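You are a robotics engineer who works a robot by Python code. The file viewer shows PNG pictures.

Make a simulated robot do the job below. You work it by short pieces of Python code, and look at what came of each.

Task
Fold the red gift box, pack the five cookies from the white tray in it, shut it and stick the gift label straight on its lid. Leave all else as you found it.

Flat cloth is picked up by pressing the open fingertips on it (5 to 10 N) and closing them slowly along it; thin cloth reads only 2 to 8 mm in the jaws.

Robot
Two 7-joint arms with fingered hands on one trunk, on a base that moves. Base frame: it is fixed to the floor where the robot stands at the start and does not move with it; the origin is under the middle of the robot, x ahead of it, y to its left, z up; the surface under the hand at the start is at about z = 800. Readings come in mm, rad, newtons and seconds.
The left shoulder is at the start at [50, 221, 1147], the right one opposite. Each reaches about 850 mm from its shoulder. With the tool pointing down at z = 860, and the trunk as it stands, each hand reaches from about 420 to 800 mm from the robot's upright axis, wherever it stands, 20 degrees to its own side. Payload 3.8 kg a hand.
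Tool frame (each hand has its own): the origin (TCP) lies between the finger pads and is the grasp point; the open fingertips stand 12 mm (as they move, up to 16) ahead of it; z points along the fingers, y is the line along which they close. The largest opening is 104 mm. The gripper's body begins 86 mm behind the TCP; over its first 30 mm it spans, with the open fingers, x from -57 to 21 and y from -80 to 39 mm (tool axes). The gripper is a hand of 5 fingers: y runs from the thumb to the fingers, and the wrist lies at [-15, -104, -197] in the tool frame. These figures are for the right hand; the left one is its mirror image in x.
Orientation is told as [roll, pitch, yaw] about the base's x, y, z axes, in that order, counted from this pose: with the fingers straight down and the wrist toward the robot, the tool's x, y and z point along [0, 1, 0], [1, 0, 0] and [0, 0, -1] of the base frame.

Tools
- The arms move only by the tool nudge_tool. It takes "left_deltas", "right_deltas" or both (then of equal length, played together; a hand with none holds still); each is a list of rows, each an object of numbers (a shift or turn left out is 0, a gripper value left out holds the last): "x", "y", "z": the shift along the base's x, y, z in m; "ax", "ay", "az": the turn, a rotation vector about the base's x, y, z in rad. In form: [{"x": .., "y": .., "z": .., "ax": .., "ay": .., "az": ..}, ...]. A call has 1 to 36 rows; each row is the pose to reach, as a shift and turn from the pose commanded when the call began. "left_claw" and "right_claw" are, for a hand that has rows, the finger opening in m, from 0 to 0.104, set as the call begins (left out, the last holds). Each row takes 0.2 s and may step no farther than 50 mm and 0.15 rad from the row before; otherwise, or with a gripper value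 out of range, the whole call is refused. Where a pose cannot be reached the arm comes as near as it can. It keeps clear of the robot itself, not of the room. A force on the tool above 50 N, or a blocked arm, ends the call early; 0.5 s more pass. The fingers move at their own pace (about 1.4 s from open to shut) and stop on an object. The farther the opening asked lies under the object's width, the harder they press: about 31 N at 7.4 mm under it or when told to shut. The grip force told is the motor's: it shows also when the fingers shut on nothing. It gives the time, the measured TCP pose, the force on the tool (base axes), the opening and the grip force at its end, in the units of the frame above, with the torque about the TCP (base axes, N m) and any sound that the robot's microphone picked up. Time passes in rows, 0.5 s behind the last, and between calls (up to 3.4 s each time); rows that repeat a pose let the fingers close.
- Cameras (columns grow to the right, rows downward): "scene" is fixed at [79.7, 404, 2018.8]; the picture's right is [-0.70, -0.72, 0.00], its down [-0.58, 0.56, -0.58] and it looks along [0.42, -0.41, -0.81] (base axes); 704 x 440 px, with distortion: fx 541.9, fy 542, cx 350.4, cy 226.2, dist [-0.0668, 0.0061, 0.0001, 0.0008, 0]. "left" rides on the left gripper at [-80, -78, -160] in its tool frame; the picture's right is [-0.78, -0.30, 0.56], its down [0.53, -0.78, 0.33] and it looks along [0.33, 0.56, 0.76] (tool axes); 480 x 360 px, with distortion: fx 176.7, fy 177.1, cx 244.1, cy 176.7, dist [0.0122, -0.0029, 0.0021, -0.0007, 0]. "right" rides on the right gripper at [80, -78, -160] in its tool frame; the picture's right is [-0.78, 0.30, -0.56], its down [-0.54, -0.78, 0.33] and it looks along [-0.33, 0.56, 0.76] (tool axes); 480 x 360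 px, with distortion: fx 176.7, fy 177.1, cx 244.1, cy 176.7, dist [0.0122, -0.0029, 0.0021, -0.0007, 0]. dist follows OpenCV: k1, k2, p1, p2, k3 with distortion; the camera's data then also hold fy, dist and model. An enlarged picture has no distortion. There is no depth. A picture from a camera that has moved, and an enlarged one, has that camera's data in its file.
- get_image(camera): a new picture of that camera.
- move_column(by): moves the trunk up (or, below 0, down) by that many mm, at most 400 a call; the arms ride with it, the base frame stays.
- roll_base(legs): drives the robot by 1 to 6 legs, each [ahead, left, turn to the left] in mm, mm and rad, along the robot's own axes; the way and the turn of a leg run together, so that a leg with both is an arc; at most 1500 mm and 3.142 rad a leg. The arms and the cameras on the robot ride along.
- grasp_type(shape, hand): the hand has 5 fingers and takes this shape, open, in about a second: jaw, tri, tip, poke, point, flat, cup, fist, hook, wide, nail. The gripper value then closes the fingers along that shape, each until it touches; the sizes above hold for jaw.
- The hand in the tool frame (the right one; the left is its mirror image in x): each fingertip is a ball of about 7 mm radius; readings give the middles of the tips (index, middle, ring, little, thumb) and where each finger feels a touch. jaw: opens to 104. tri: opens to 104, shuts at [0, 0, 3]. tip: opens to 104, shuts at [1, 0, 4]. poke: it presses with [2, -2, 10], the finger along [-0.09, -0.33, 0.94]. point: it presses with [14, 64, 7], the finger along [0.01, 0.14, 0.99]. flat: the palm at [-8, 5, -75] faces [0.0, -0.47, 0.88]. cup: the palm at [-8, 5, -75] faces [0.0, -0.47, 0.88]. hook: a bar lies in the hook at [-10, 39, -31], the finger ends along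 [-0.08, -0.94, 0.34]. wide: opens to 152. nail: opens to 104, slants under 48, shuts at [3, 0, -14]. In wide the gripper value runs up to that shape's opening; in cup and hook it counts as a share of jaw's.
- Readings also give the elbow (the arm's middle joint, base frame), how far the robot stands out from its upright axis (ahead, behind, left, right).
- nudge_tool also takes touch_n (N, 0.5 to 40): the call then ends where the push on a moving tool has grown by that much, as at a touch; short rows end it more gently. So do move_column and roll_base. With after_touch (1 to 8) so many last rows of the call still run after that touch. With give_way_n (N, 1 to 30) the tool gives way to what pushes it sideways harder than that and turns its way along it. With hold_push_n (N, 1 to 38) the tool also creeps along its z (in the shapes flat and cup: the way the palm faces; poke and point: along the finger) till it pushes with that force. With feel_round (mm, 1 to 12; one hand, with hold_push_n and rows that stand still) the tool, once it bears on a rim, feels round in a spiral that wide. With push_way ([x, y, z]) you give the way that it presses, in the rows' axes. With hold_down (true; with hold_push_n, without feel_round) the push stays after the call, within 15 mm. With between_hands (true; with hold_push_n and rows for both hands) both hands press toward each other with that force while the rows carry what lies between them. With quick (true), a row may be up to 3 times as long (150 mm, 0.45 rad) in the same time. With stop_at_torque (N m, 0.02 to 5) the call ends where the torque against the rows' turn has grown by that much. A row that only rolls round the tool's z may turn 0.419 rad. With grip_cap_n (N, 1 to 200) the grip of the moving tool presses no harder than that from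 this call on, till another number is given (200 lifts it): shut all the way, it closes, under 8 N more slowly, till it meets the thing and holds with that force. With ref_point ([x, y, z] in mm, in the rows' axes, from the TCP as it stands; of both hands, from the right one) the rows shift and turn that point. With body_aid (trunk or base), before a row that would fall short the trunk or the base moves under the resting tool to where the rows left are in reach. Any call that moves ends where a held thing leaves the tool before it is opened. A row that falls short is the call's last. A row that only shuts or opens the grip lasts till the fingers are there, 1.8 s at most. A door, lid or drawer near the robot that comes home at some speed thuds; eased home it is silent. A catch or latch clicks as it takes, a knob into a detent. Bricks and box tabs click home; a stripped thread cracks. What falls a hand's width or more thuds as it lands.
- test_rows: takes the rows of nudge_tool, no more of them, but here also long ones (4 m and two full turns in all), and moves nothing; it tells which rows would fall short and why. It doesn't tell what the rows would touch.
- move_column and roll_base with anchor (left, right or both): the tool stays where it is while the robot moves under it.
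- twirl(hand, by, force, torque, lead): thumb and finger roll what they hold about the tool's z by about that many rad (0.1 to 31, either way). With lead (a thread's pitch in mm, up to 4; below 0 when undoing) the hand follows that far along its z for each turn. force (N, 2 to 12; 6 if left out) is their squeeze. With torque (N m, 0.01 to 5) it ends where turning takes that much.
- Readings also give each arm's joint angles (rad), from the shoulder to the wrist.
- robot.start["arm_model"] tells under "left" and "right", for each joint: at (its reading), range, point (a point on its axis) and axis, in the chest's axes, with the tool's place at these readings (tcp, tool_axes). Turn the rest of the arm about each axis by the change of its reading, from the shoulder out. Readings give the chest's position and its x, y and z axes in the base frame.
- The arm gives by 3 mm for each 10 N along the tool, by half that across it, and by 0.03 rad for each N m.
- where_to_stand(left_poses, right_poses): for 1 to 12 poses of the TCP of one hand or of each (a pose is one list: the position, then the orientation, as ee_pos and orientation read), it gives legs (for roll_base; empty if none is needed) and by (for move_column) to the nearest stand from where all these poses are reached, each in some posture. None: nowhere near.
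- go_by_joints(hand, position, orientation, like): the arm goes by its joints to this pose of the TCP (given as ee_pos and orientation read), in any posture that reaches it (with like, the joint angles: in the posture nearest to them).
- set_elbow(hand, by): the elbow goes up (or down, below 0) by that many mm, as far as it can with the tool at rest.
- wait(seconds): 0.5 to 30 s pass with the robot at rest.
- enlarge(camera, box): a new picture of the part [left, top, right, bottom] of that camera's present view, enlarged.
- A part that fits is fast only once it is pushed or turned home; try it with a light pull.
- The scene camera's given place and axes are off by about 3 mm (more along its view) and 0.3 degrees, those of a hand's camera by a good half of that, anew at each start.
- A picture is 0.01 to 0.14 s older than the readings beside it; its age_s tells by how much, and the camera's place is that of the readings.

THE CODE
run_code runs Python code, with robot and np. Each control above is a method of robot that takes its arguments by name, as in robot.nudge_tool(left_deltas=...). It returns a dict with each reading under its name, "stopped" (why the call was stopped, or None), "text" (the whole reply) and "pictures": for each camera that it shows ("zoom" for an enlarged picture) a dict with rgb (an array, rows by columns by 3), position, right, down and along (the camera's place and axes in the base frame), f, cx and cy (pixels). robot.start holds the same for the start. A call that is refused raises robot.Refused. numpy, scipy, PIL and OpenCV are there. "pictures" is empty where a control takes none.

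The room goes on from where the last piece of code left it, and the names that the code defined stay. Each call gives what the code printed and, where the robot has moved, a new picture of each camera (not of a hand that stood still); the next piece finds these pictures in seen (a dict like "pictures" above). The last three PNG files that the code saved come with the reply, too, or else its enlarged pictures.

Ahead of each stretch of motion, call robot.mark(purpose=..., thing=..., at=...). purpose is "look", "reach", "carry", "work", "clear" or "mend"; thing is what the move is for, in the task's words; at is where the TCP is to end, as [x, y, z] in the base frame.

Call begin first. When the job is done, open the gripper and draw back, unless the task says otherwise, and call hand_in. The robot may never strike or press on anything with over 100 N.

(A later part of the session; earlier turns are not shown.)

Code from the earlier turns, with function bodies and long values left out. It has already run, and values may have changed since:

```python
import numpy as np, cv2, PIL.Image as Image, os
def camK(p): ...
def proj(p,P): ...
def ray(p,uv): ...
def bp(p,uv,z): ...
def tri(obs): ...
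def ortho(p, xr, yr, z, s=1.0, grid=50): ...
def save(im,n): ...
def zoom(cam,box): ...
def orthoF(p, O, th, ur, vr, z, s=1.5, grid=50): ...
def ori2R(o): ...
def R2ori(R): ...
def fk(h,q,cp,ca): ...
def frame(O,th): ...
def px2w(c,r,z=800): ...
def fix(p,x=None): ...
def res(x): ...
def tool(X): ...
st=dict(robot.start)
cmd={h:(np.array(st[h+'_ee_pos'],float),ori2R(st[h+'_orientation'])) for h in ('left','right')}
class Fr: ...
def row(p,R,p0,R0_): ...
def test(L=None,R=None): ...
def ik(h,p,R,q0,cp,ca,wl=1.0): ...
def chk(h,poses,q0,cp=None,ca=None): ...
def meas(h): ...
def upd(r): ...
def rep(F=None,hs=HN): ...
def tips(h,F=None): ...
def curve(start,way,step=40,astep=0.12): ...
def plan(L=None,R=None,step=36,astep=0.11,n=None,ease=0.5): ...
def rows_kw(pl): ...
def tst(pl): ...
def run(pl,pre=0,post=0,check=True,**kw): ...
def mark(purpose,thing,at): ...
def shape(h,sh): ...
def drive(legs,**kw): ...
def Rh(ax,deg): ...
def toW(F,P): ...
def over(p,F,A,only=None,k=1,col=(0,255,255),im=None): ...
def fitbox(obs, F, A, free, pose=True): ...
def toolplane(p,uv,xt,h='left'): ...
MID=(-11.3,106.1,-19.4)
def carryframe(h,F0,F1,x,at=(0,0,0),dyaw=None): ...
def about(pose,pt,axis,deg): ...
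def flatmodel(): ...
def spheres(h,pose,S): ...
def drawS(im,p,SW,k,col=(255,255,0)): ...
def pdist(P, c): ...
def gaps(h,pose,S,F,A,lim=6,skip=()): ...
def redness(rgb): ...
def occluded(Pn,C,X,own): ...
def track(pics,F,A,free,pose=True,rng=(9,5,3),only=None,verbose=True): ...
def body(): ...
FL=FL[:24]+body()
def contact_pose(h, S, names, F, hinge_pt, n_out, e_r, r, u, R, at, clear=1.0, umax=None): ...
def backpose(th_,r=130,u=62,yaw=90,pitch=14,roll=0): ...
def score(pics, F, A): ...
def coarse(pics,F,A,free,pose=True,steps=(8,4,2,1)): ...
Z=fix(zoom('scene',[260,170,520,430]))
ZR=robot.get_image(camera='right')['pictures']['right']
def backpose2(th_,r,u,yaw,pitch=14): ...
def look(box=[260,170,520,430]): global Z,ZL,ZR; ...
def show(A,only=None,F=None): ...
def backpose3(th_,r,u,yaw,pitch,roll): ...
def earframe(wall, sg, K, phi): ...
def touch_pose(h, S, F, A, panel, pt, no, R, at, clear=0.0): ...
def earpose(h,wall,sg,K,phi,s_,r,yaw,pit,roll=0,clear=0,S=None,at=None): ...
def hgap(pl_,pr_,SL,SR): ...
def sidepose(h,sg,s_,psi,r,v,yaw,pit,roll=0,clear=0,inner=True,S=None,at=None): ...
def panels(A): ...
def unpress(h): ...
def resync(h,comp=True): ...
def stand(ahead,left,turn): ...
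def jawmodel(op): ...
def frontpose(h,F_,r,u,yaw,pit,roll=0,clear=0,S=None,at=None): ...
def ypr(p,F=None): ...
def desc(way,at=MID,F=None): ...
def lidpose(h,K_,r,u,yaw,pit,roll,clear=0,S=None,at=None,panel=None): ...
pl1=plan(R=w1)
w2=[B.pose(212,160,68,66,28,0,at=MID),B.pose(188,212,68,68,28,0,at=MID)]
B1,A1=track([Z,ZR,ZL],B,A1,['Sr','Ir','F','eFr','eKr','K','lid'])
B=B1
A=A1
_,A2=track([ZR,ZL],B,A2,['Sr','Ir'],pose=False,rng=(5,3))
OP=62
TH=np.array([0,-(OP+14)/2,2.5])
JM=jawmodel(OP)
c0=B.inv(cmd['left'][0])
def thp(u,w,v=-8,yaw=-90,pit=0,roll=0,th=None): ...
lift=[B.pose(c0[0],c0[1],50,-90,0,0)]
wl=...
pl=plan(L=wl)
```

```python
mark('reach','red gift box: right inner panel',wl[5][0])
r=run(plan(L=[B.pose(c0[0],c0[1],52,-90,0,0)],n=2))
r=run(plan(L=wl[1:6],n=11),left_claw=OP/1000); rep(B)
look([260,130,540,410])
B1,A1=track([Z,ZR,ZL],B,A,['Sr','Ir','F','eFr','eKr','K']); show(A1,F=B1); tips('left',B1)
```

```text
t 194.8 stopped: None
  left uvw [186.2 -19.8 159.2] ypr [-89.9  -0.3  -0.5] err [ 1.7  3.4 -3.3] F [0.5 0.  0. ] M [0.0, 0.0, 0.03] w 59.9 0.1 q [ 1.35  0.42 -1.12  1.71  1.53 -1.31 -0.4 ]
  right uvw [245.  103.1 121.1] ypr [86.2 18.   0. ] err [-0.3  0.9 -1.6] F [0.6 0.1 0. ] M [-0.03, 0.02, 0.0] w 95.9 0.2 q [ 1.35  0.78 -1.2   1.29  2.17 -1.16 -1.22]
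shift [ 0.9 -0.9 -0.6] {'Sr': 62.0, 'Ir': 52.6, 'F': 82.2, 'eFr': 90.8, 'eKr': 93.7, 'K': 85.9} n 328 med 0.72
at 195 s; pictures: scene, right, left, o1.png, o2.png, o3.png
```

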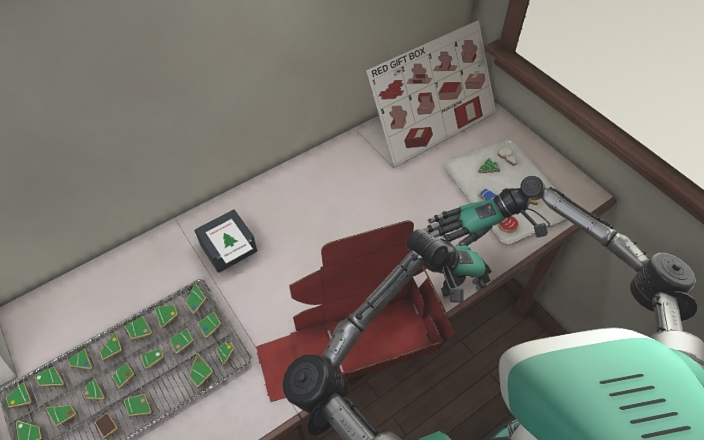

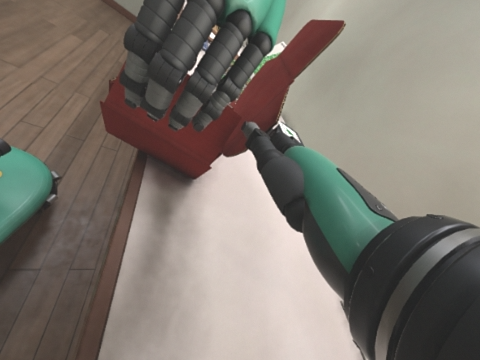

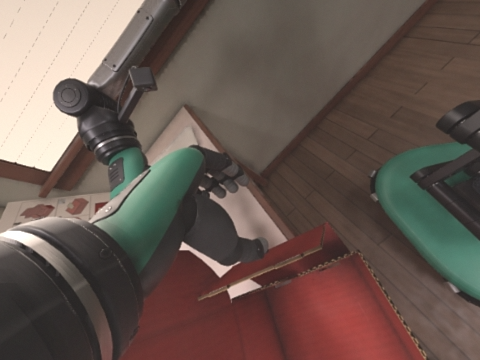

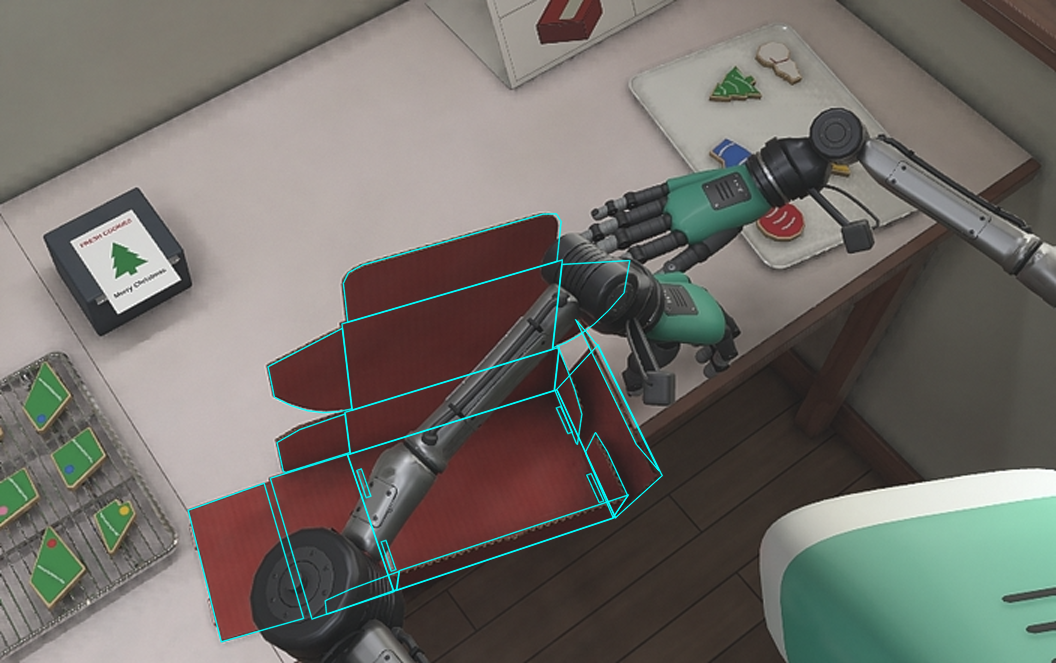

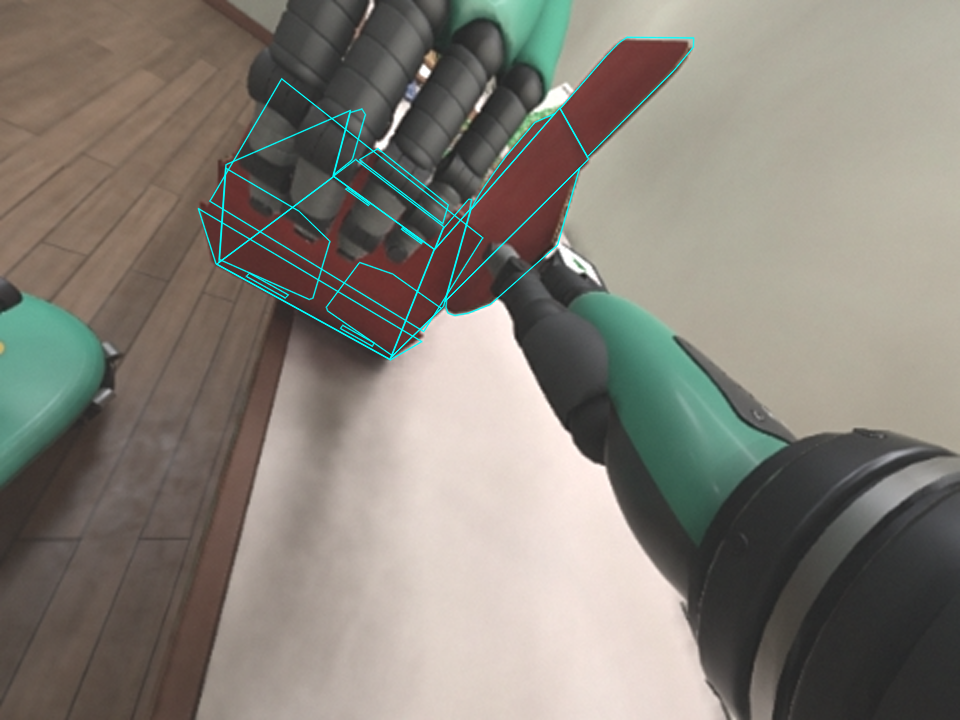

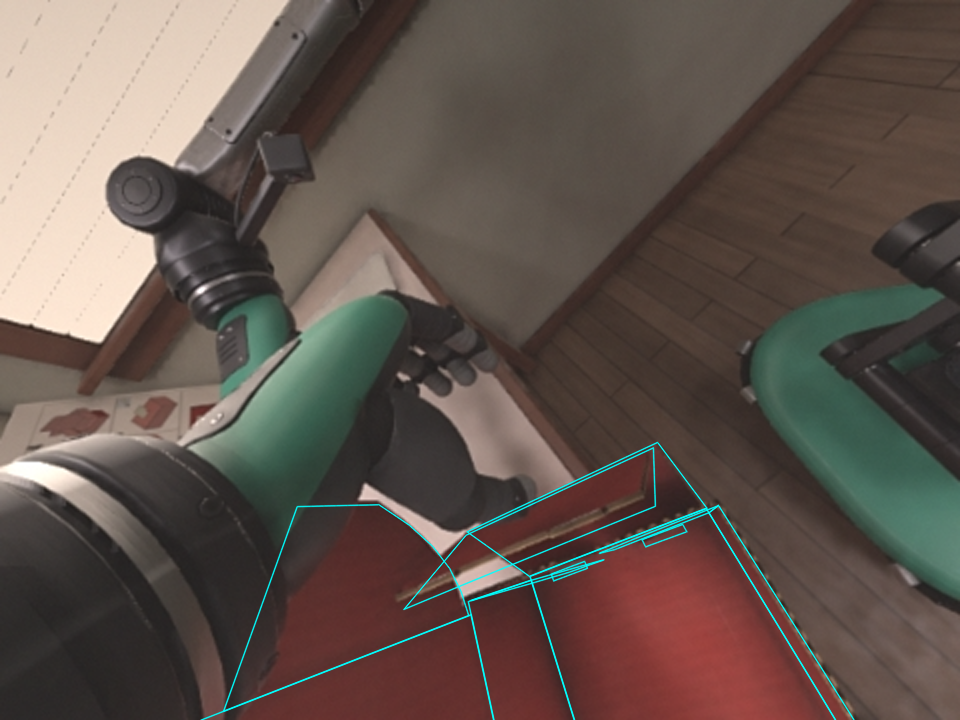

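```python
B=B1; A.update(Sr=62,Ir=49,F=82.5,eFr=93,eKr=93.5,K=86)
wl=[thp(143,140,-17),thp(114,137,-13),thp(86,128,-10),thp(66,112),thp(57,95)]
mark('work','red gift box: right inner panel',wl[-1][0])
r=run(plan(L=wl,n=9)); rep(B)
look([260,130,540,410]); A1=dict(A,Sr=91,Ir=88)
B1,A1=track([Z,ZR,ZL],B,A1,['Sr','Ir','F','K']); show(A1,F=B1)
```

```text
t 197.1 stopped: None
  left uvw [93.5 -8.3 95.5] ypr [-89.8  -0.4  -0.5] err [ 0.4  1.5 -2. ] F [ 1.7 -0.2  3.3] M [0.19, -0.04, -0.01] w 62.2 0.2 q [ 1.2   0.67 -1.09  1.77  1.58 -1.26 -0.64]
  right uvw [243.7 108.3 121.7] ypr [86.7 18.  -0.1] err [ 1.2 -0.5 -1. ] F [-0.3  0.3 -0.1] M [-0.04, 0.04, 0.01] w 95.9 0.1 q [ 1.35  0.78 -1.2   1.29  2.17 -1.16 -1.22]
  | left_touch: [-, -, -, -, [-4.7, -42.9, 11.7]]
shift [-7.6  0.3 -0.7] {'Sr': 88.5, 'Ir': 102.2, 'F': 82.7, 'K': 85.9} n 378 med 0.95
at 197 s; pictures: scene, left, o1.png, o2.png, o3.png
```

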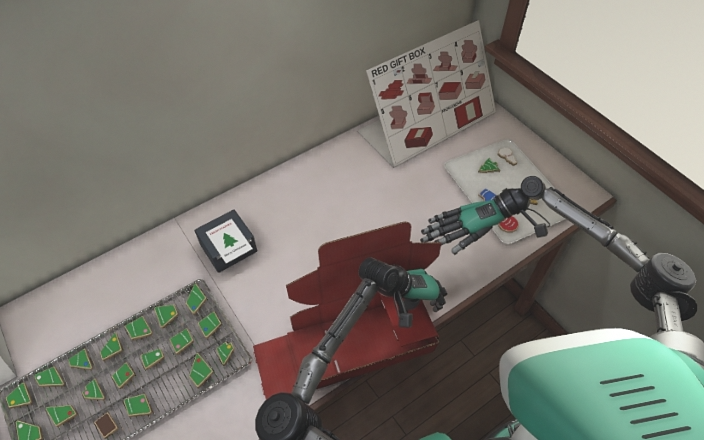

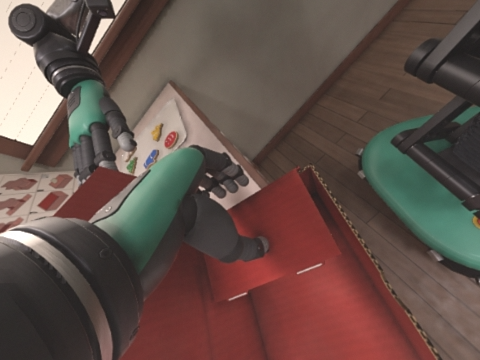

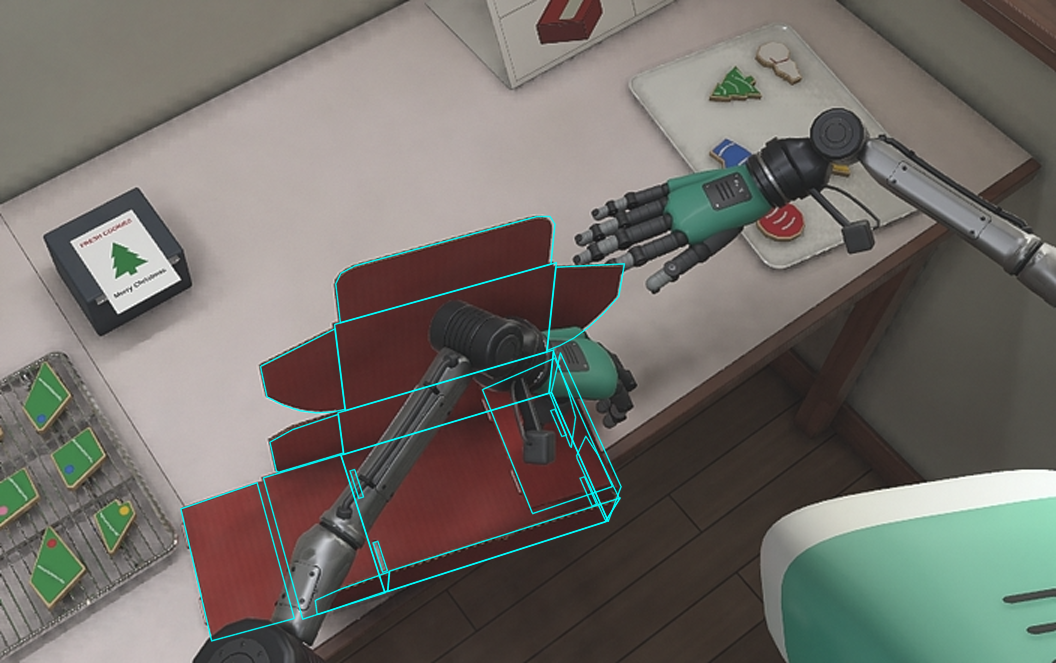

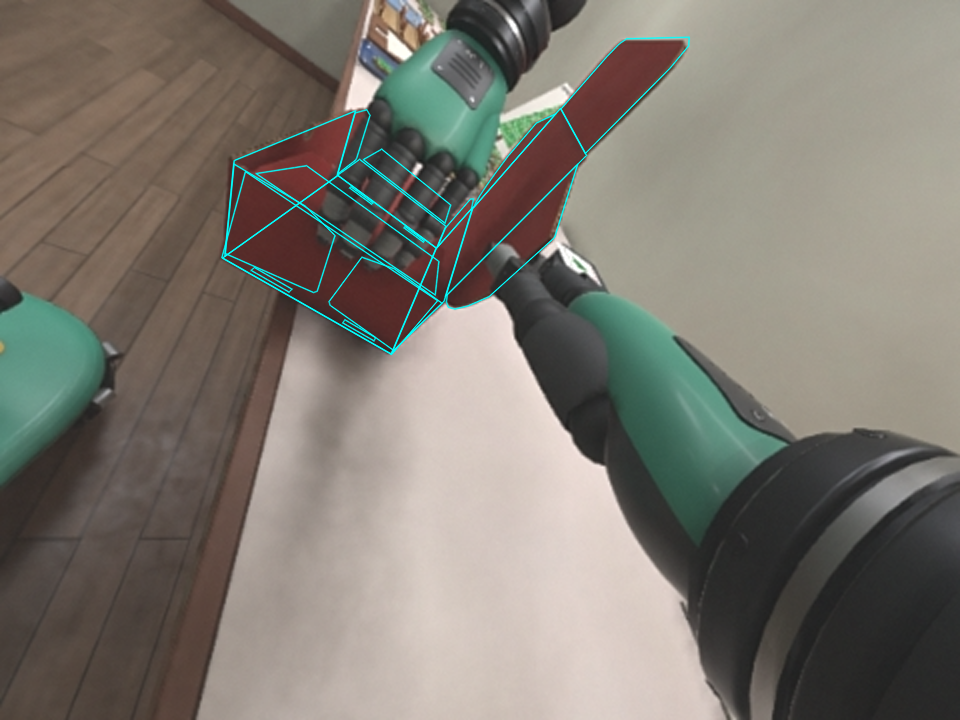

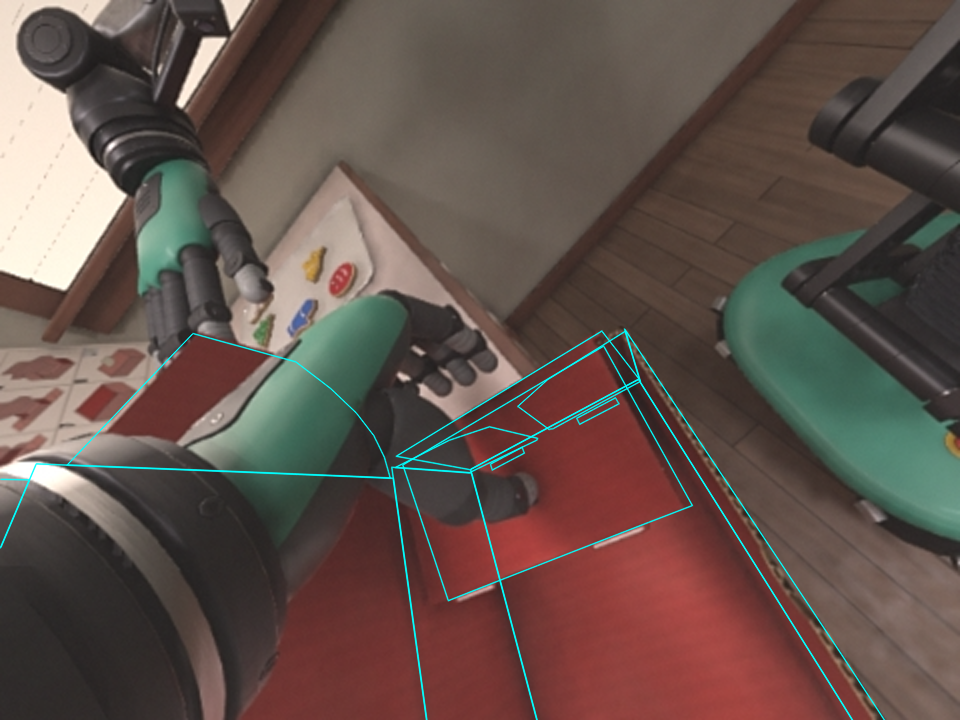

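```python
B=B1; A.update(Sr=91,Ir=92,F=82.7,K=86)
pR=(cmd['right'][0]+B.V(-9,-2,0),cmd['right'][1])
wl=[thp(58,82),thp(57,66),thp(57,54)]
r=run(plan(L=wl,R=[pR],n=7),touch_n=16); rep(B); tips('left',B)
look([260,130,540,410]); A1=dict(A,Sr=90,Ir=130,Jr=25)
B1,A1=track([Z,ZR,ZL],B,A1,['Sr','Ir','F','K']); show(A1,F=B1)
```

```text
t 200.2 stopped: None
  left uvw [92.4 -9.3 53.2] ypr [-90.1  -0.3  -0.8] err [-0.   2.9 -3.3] F [-1.   0.2  2. ] M [0.04, -0.03, 0.01] w 61.4 0.0 q [ 1.12  0.68 -1.11  1.74  1.56 -1.21 -0.73]
  right uvw [240.6 107.6 122.1] ypr [87.4 18.   0.1] err [ 0.1  0.5 -0.6] F [0.  0.  0.4] M [0.02, 0.04, -0.01] w 95.9 0.0 q [ 1.34  0.77 -1.2   1.31  2.16 -1.14 -1.19]
  | left_touch: [-, -, -, -, [-0.6, -34.5, 8.1]]
shift [ 0.3  0.1 -0.1] {'Sr': 89.5, 'Ir': 129.4, 'F': 84.0, 'K': 86.4} n 359 med 0.74
at 200 s; pictures: scene, right, left, o1.png, o2.png, o3.png
```

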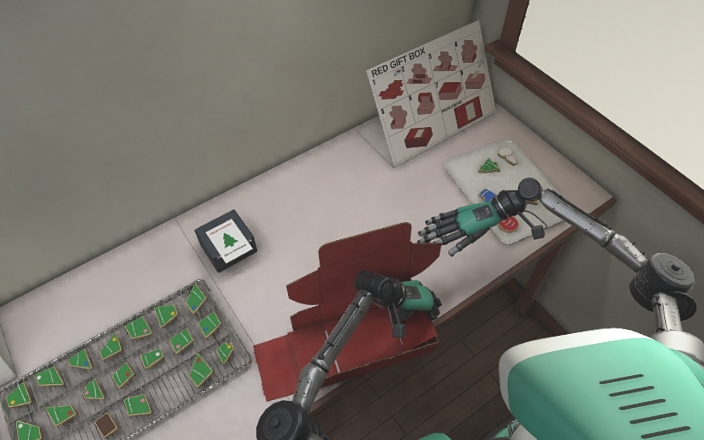

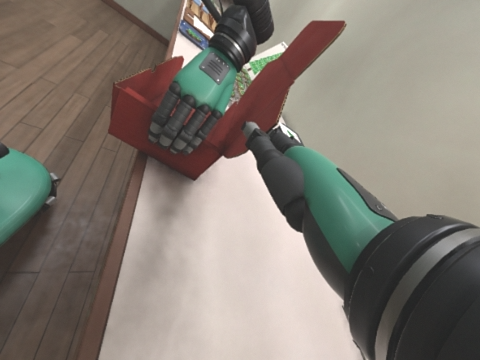

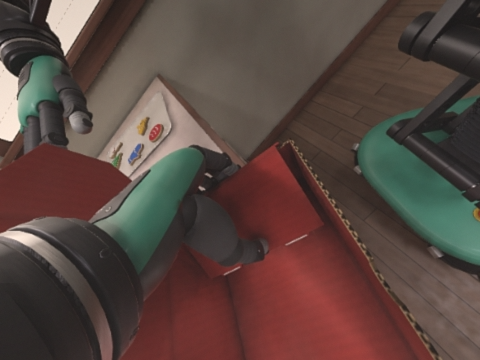

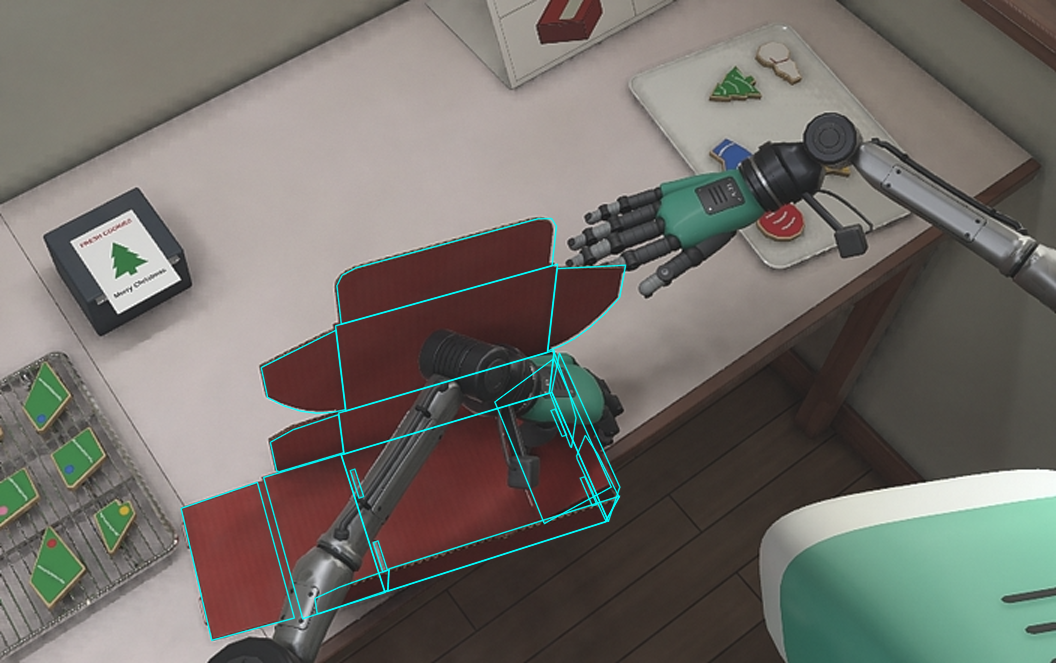

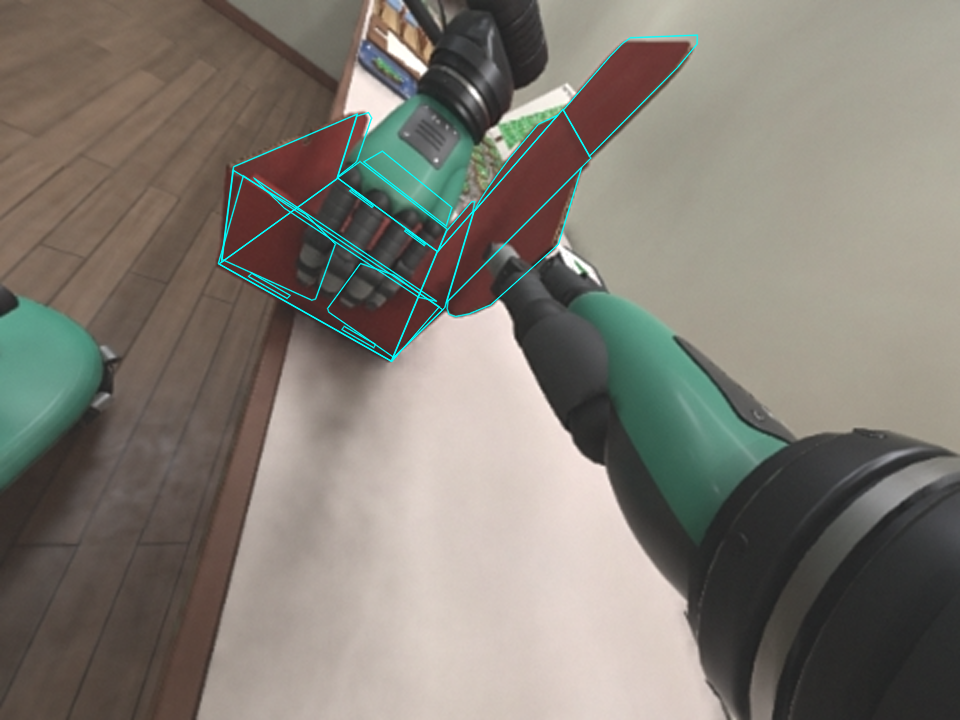

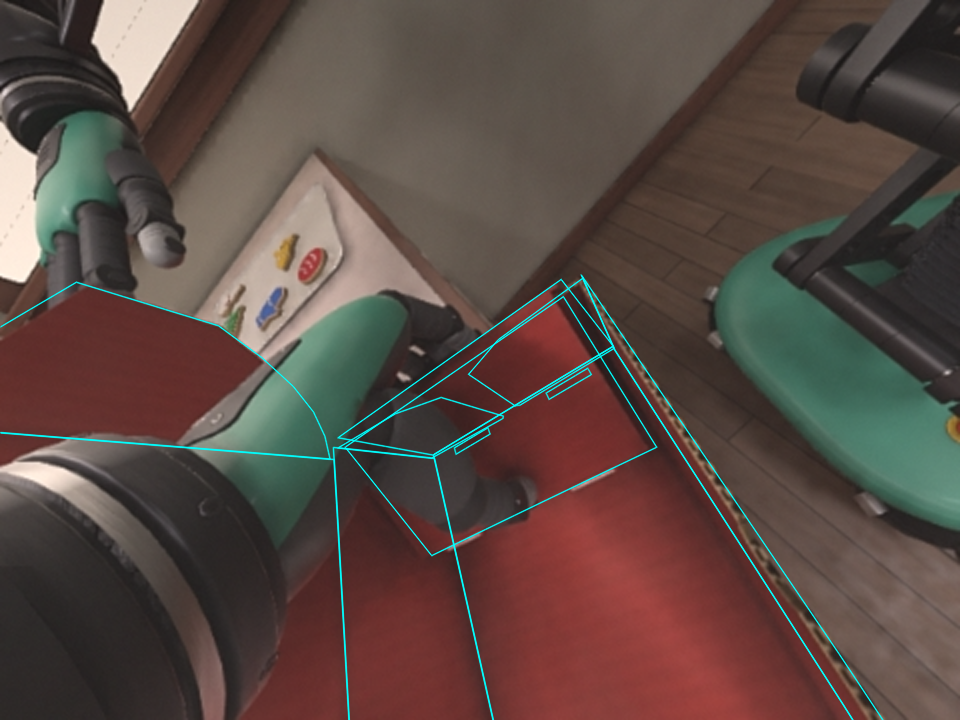

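```python
def tc(u,w,v=-8,yaw=-90): return B.pose(u,v,w,yaw,0,0)
r=run(plan(L=[tc(108,48)],n=2),post=1,left_claw=0.032,grip_cap_n=14); rep(B); print(r['text'][-900:])
look([260,130,540,410]); A1=dict(A,Sr=90,Ir=158,Jr=60,F=84.5)
B1,A1=track([Z,ZR,ZL],B,A1,['Sr','Ir','F','K']); show(A1,F=B1)
```

```text
t 201.4 stopped: None
  left uvw [105.7  -8.7  44.4] ypr [-90.2  -0.3  -0.7] err [ 0.4  2.4 -3.6] F [-0.1 -0.8  0.8] M [0.04, -0.01, -0.06] w 46.0 7.0 q [ 1.11  0.65 -1.13  1.73  1.53 -1.19 -0.72]
  right uvw [240.5 107.5 124. ] ypr [87.4 18.2  0.1] err [-0.   0.7  1.3] F [-0.6  1.3 -0.3] M [0.01, 0.01, 0.02] w 95.9 0.1 q [ 1.34  0.77 -1.2   1.32  2.16 -1.14 -1.19]
  | left_touch: [[-6.2, 23.5, 4.4], [11.3, 24.0, 3.8], [28.0, 24.2, 0.2], [43.0, 24.3, -12.3], [-0.2, -28.3, 6.7]]
.3], [-0.2, -28.3, 6.7]]
left_joint angles: [1.114, 0.649, -1.127, 1.726, 1.532, -1.192, -0.716]
left_elbow: [343.4, 298.8, 1014.8]
right_ee_pos: [415.4, -276.6, 924.0]
right_orientation: [0.001, -0.317, 1.068]
right_ft_force: [1.4, 0.0, -0.3]
right_moment: [0.01, 0.01, 0.02]
right_grip_width: 95.9
right_grasp_force: 0.1
right_shape: flat
right_fingertips: [[11.6, 96.4, -24.4], [-10.9, 105.5, -19.0], [-32.5, 98.2, -24.0], [-54.7, 75.6, -36.2], [40.8, 56.8, -47.0]]
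right_joint angles: [1.344, 0.773, -1.201, 1.318, 2.159, -1.138, -1.192]
right_elbow: [23.9, -417.7, 1074.8]
left joints allow a turn about the tool's z of: [2.094, -3.316]
trunk travel left (down, up): [-225.0, 232.0]
robot x, y, heading: [-54.9, 65.3, -0.423]
stands out: [635.0, 382.0, 452.0, 479.0]
chest position: [-45.1, 56.7, 1152.6]
chest axes: [[0.9014, -0.4093, -0.141], [0.4135, 0.9105, 0.0002], [0.1283, -0.0585, 0.99]]
shift [ 8.3 -0.4  0.1] {'Sr': 89.6, 'Ir': 147.6, 'F': 84.0, 'K': 85.9} n 397 med 0.72
at 202 s; pictures: scene, left, o1.png, o2.png, o3.png
```

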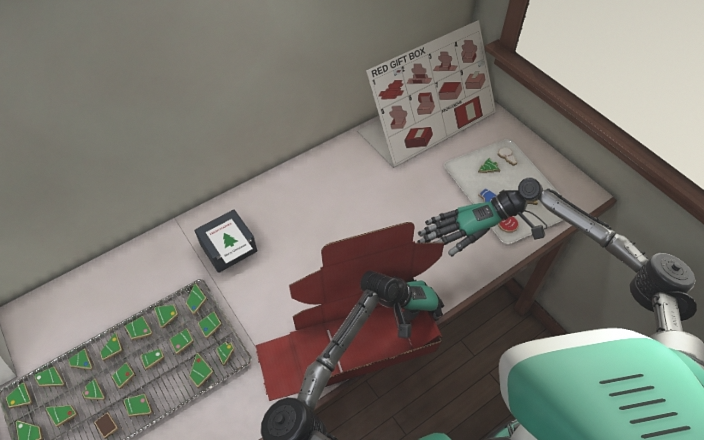

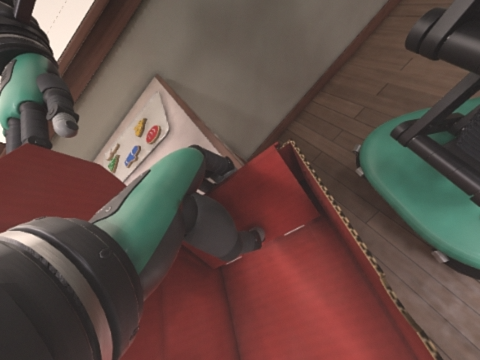

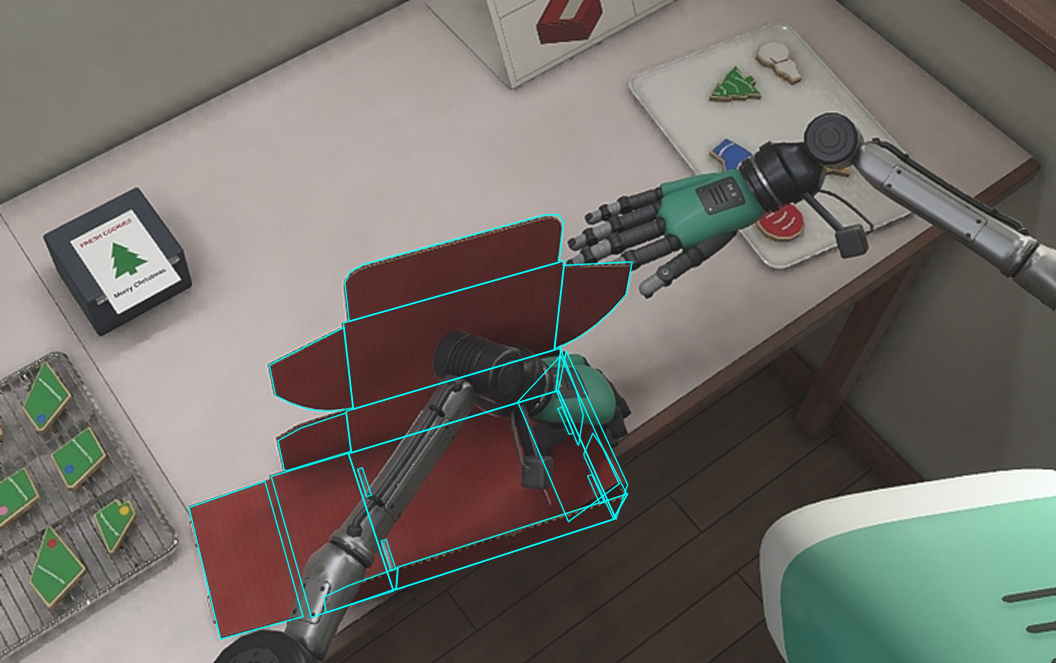

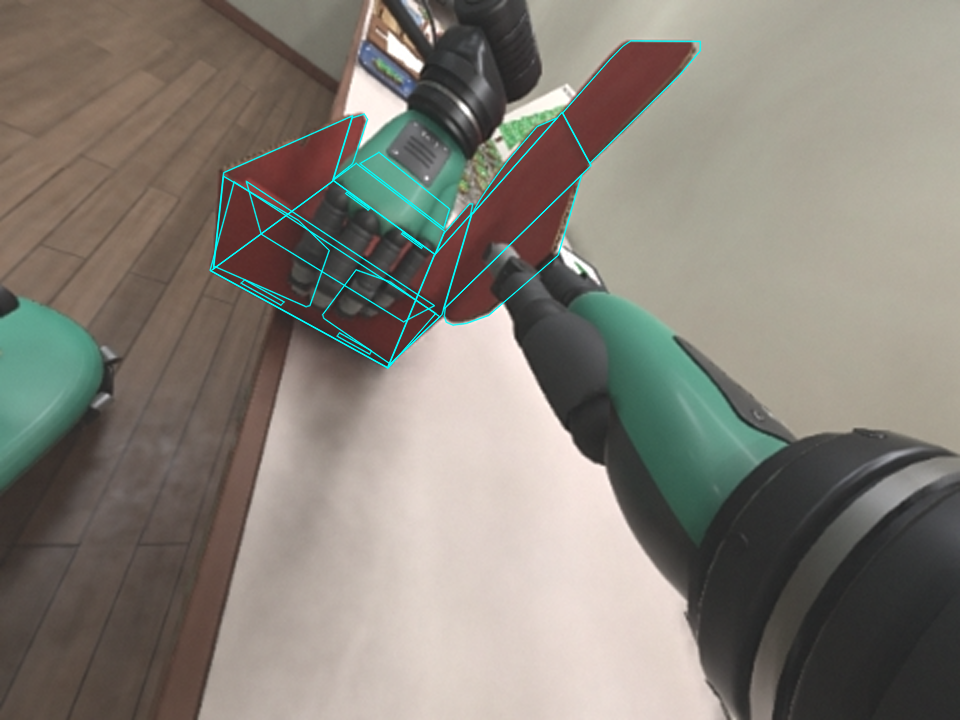

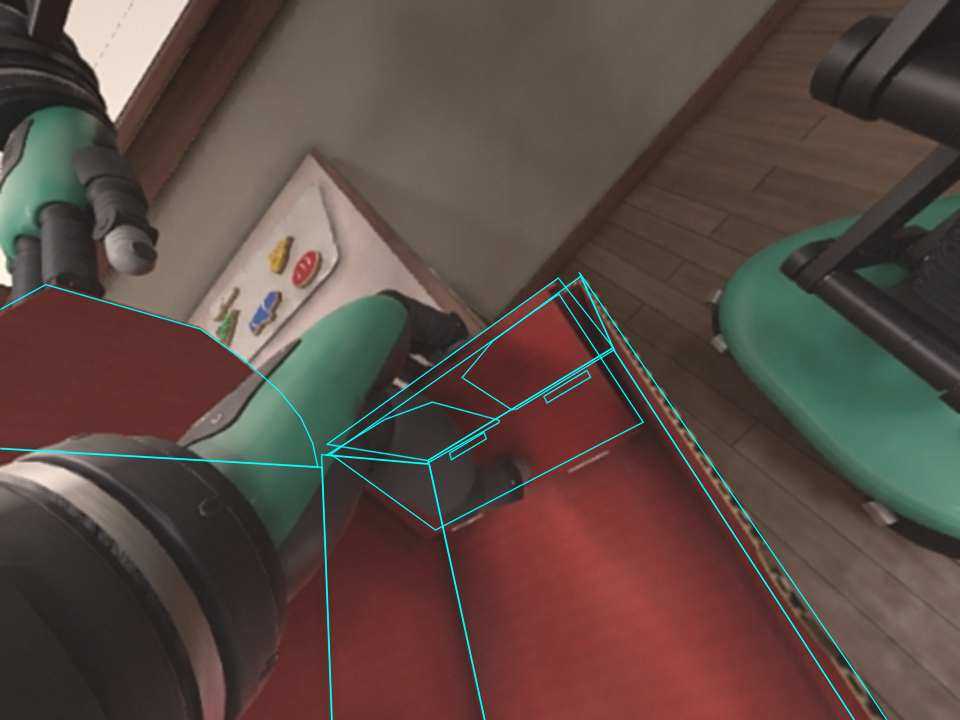

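```python
B=B1
r=run(plan(L=[tc(113,46)],n=5),post=3,left_claw=0.0,grip_cap_n=18); rep(B)
look([260,130,540,410]); A1=dict(A,Sr=90,Ir=178,Jr=88,F=85)
B1,A1=track([Z,ZR,ZL],B,A1,['Sr','F','K']); show(A1,F=B1)
```

```text
t 204.4 stopped: None
  left uvw [108.6  -8.1  43.2] ypr [-90.3  -0.2  -0.6] err [ 1.8  4.  -2.8] F [-1.1 -0.9  2.8] M [-0.02, 0.01, -0.04] w 27.5 17.8 q [ 1.12  0.62 -1.14  1.71  1.51 -1.18 -0.7 ]
  right uvw [232.1 107.5 123.8] ypr [87.2 18.2  0.1] err [0.3 0.9 1.1] F [ 0.9 -0.2 -0.1] M [0.03, 0.03, -0.02] w 95.9 0.1 q [ 1.34  0.77 -1.2   1.32  2.16 -1.14 -1.19]
  | left_mean force: [0.73, 1.19, 2.88]
  | left_touch: [[-6.0, 15.2, 3.5], [10.9, 15.1, 3.2], [27.1, 14.1, 0.0], -, [0.1, -16.5, 5.1]]
  | right_mean force: [-0.23, -0.45, 0.17]
shift [ 2.1 -1.4  0.9] {'Sr': 88.5, 'F': 84.2, 'K': 86.5} n 401 med 0.93
at 204 s; pictures: scene, left, o1.png, o2.png, o3.png
```

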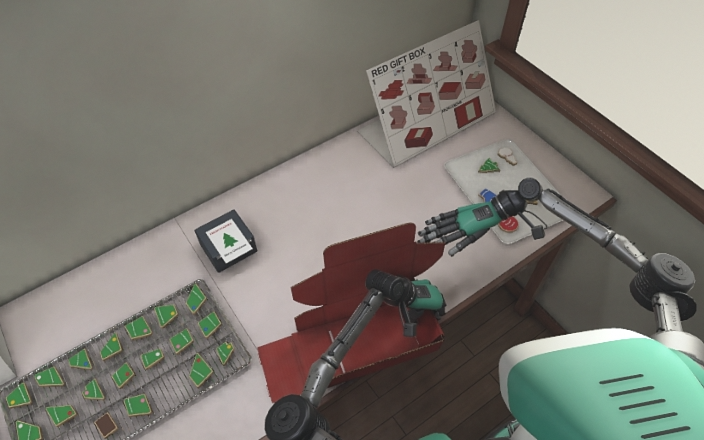

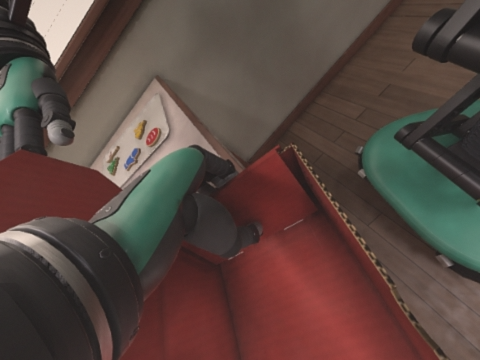

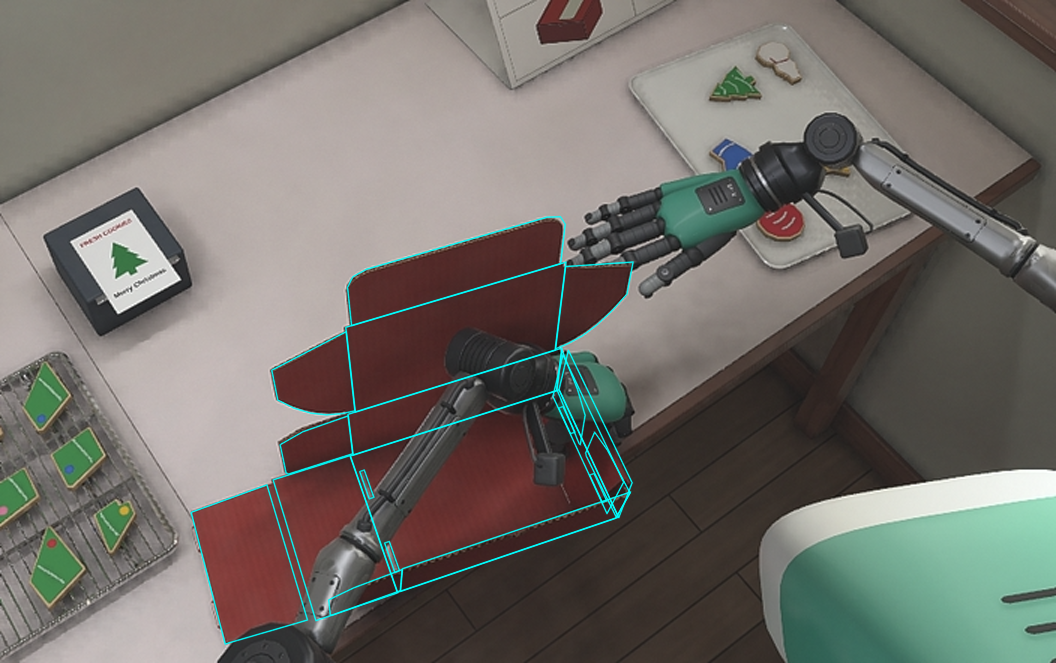

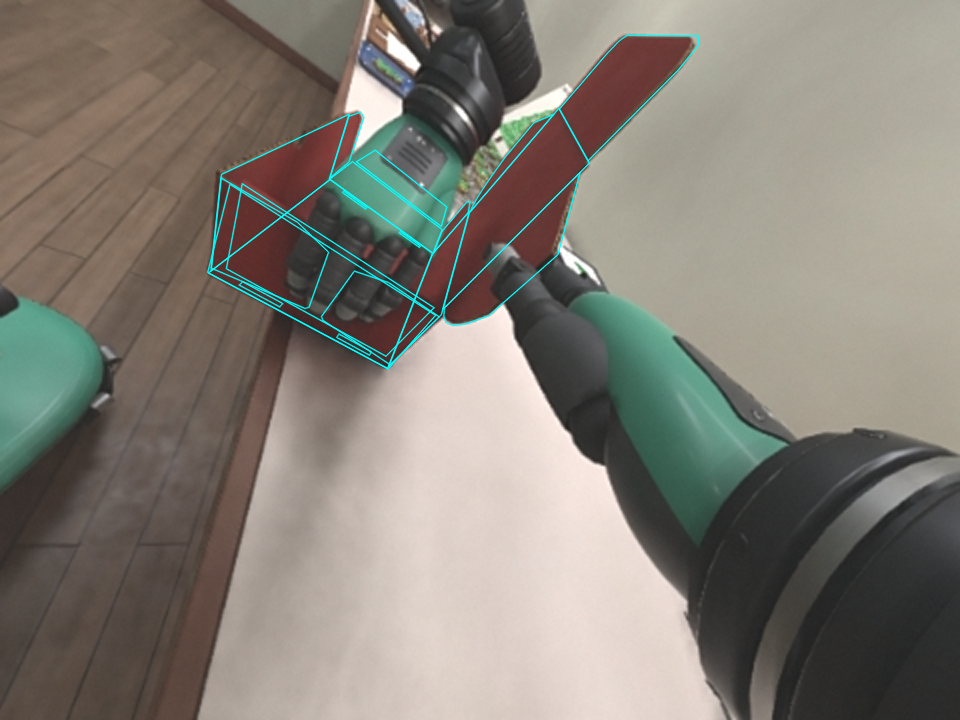

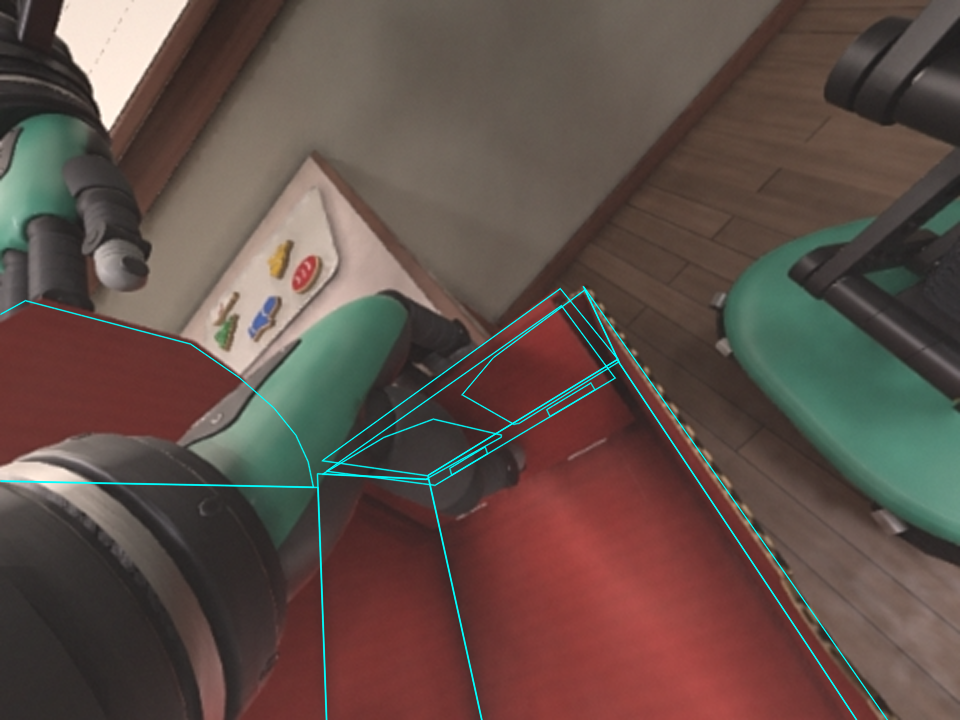

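```python
B=B1
z1=zoom('left',[230,125,340,255]); z2=fix(zoom('scene',[395,305,460,365])); z3=zoom('right',[95,70,225,190])
save(z1['rgb'],'a1.png'); save(z2['rgb'],'a2.png'); save(z3['rgb'],'a3.png'); print(z1['rgb'].shape,z2['rgb'].shape,z3['rgb'].shape)
```

```text
(358, 480, 3) (442, 704, 3) (358, 480, 3)
at 204 s; pictures: a1.png, a2.png, a3.png
```

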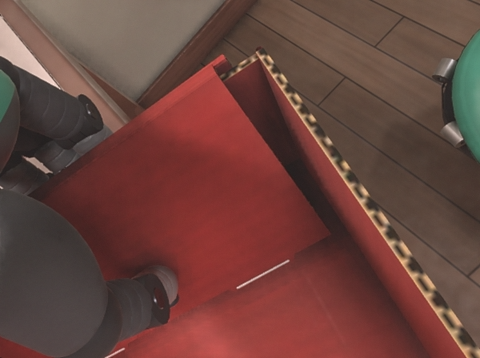

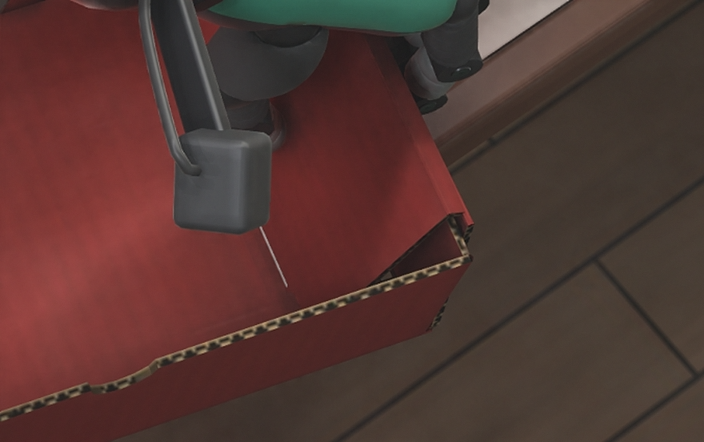

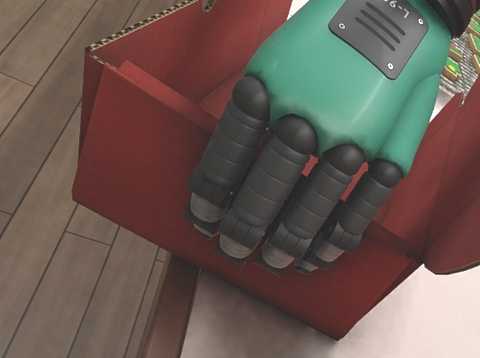

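```python
for n,a,b in [('tab front end',(290,261),(287,287)),('crease2 front',(219,76),(447,215)),('strip outer',(212,65),(464,212)),('front wall top corner',(261,52),(469,259))]:
    X,e=tri([(z1,a),(z2,b)]); print(n,B.inv(X).round(1),e)
for z in (803,805,808):
    print(z,B.inv(bp(z1,[(290,261)],z)[0]).round(1),B.inv(bp(z1,[(238,289)],z)[0]).round(1),B.inv(bp(z1,[(330,236)],z+3)[0]).round(1),B.inv(bp(z2,[(287,287)],z)[0]).round(1))
print([l for l in st['text'].split('\n') if l.startswith('left_fingertips')])
z4=zoom('left',[265,135,320,180]); z5=fix(zoom('scene',[425,325,450,350])); save(z4['rgb'],'a1.png'); save(z5['rgb'],'a2.png')
```

```text
tab front end [ 77.7 -50.3   9.2] [1.3, 1.3]
crease2 front [111.6 -73.2  89.2] [0.6, 0.6]
strip outer [117.7 -73.1  87.2] [0.8, 0.8]
front wall top corner [114.1 -86.3  83.1] [0.9, 0.9]
803 [ 80.7 -49.1   3. ] [ 80.6 -24.7   3. ] [ 81.  -67.7   6. ] [ 78.  -48.2   3. ]
805 [ 80.1 -49.5   5. ] [ 80.1 -25.3   5. ] [ 80.5 -67.8   8. ] [ 77.5 -48.9   5. ]
808 [ 79.3 -50.    8. ] [ 79.3 -26.2   8. ] [ 79.7 -68.1  11. ] [ 76.7 -50.    8. ]
['left_fingertips: [[-5.8, 19.1, 3.1], [11.7, 19.9, 3.0], [26.4, 20.0, 0.7], [42.6, 22.8, -12.0], [0.4, -22.0, 2.9]]']
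at 204 s; pictures: a1.png, a2.png
```

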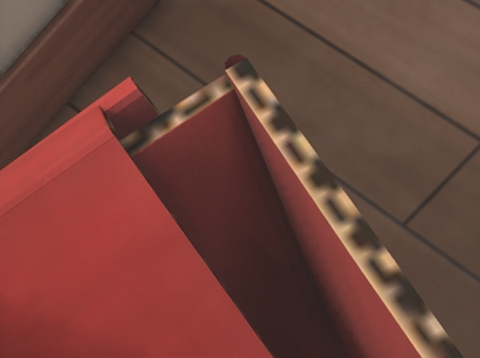

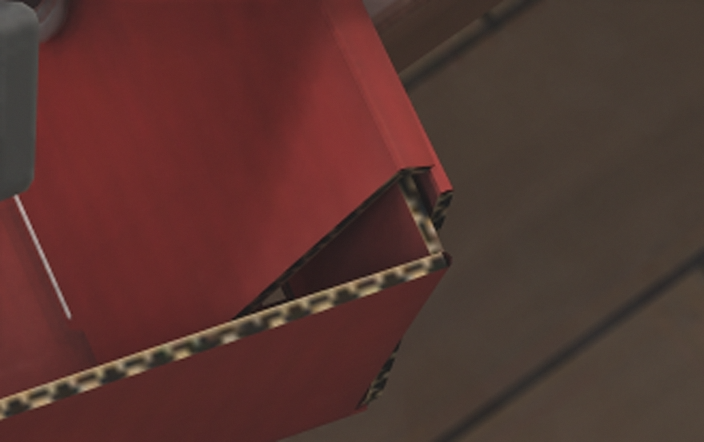

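```python
r=run(plan(L=[tc(114,45)],n=2),post=5,left_claw=0.0,grip_cap_n=200); rep(B)
look([260,130,540,410]); z1=zoom('left',[230,125,340,255]); z2=fix(zoom('scene',[395,305,460,365]))
save(z1['rgb'],'a1.png'); save(z2['rgb'],'a2.png')
```

```text
t 206.0 stopped: None
  left uvw [110.7  -9.1  42.2] ypr [-90.1  -0.4  -0.3] err [ 0.4  3.5 -2.8] F [0.3 0.9 3.9] M [0.01, 0.0, -0.12] w 21.4 30.6 q [ 1.12  0.61 -1.14  1.72  1.49 -1.18 -0.67]
  right uvw [231.8 105.3 123.9] ypr [86.3 18.2  0.1] err [0.3 0.8 1.2] F [-0.7 -0.2 -0.6] M [-0.02, 0.0, -0.03] w 95.9 0.0 q [ 1.34  0.77 -1.2   1.32  2.16 -1.14 -1.19]
  | left_mean force: [0.24, 0.68, 3.22]
  | left_touch: [[-5.8, 13.0, 3.3], [10.7, 12.9, 3.3], [26.1, 12.0, -0.1], [43.4, 11.7, -12.1], [0.7, -15.7, 4.6]]
  | right_mean force: [0.16, -0.17, 0.08]
at 206 s; pictures: scene, left, a1.png, a2.png
```

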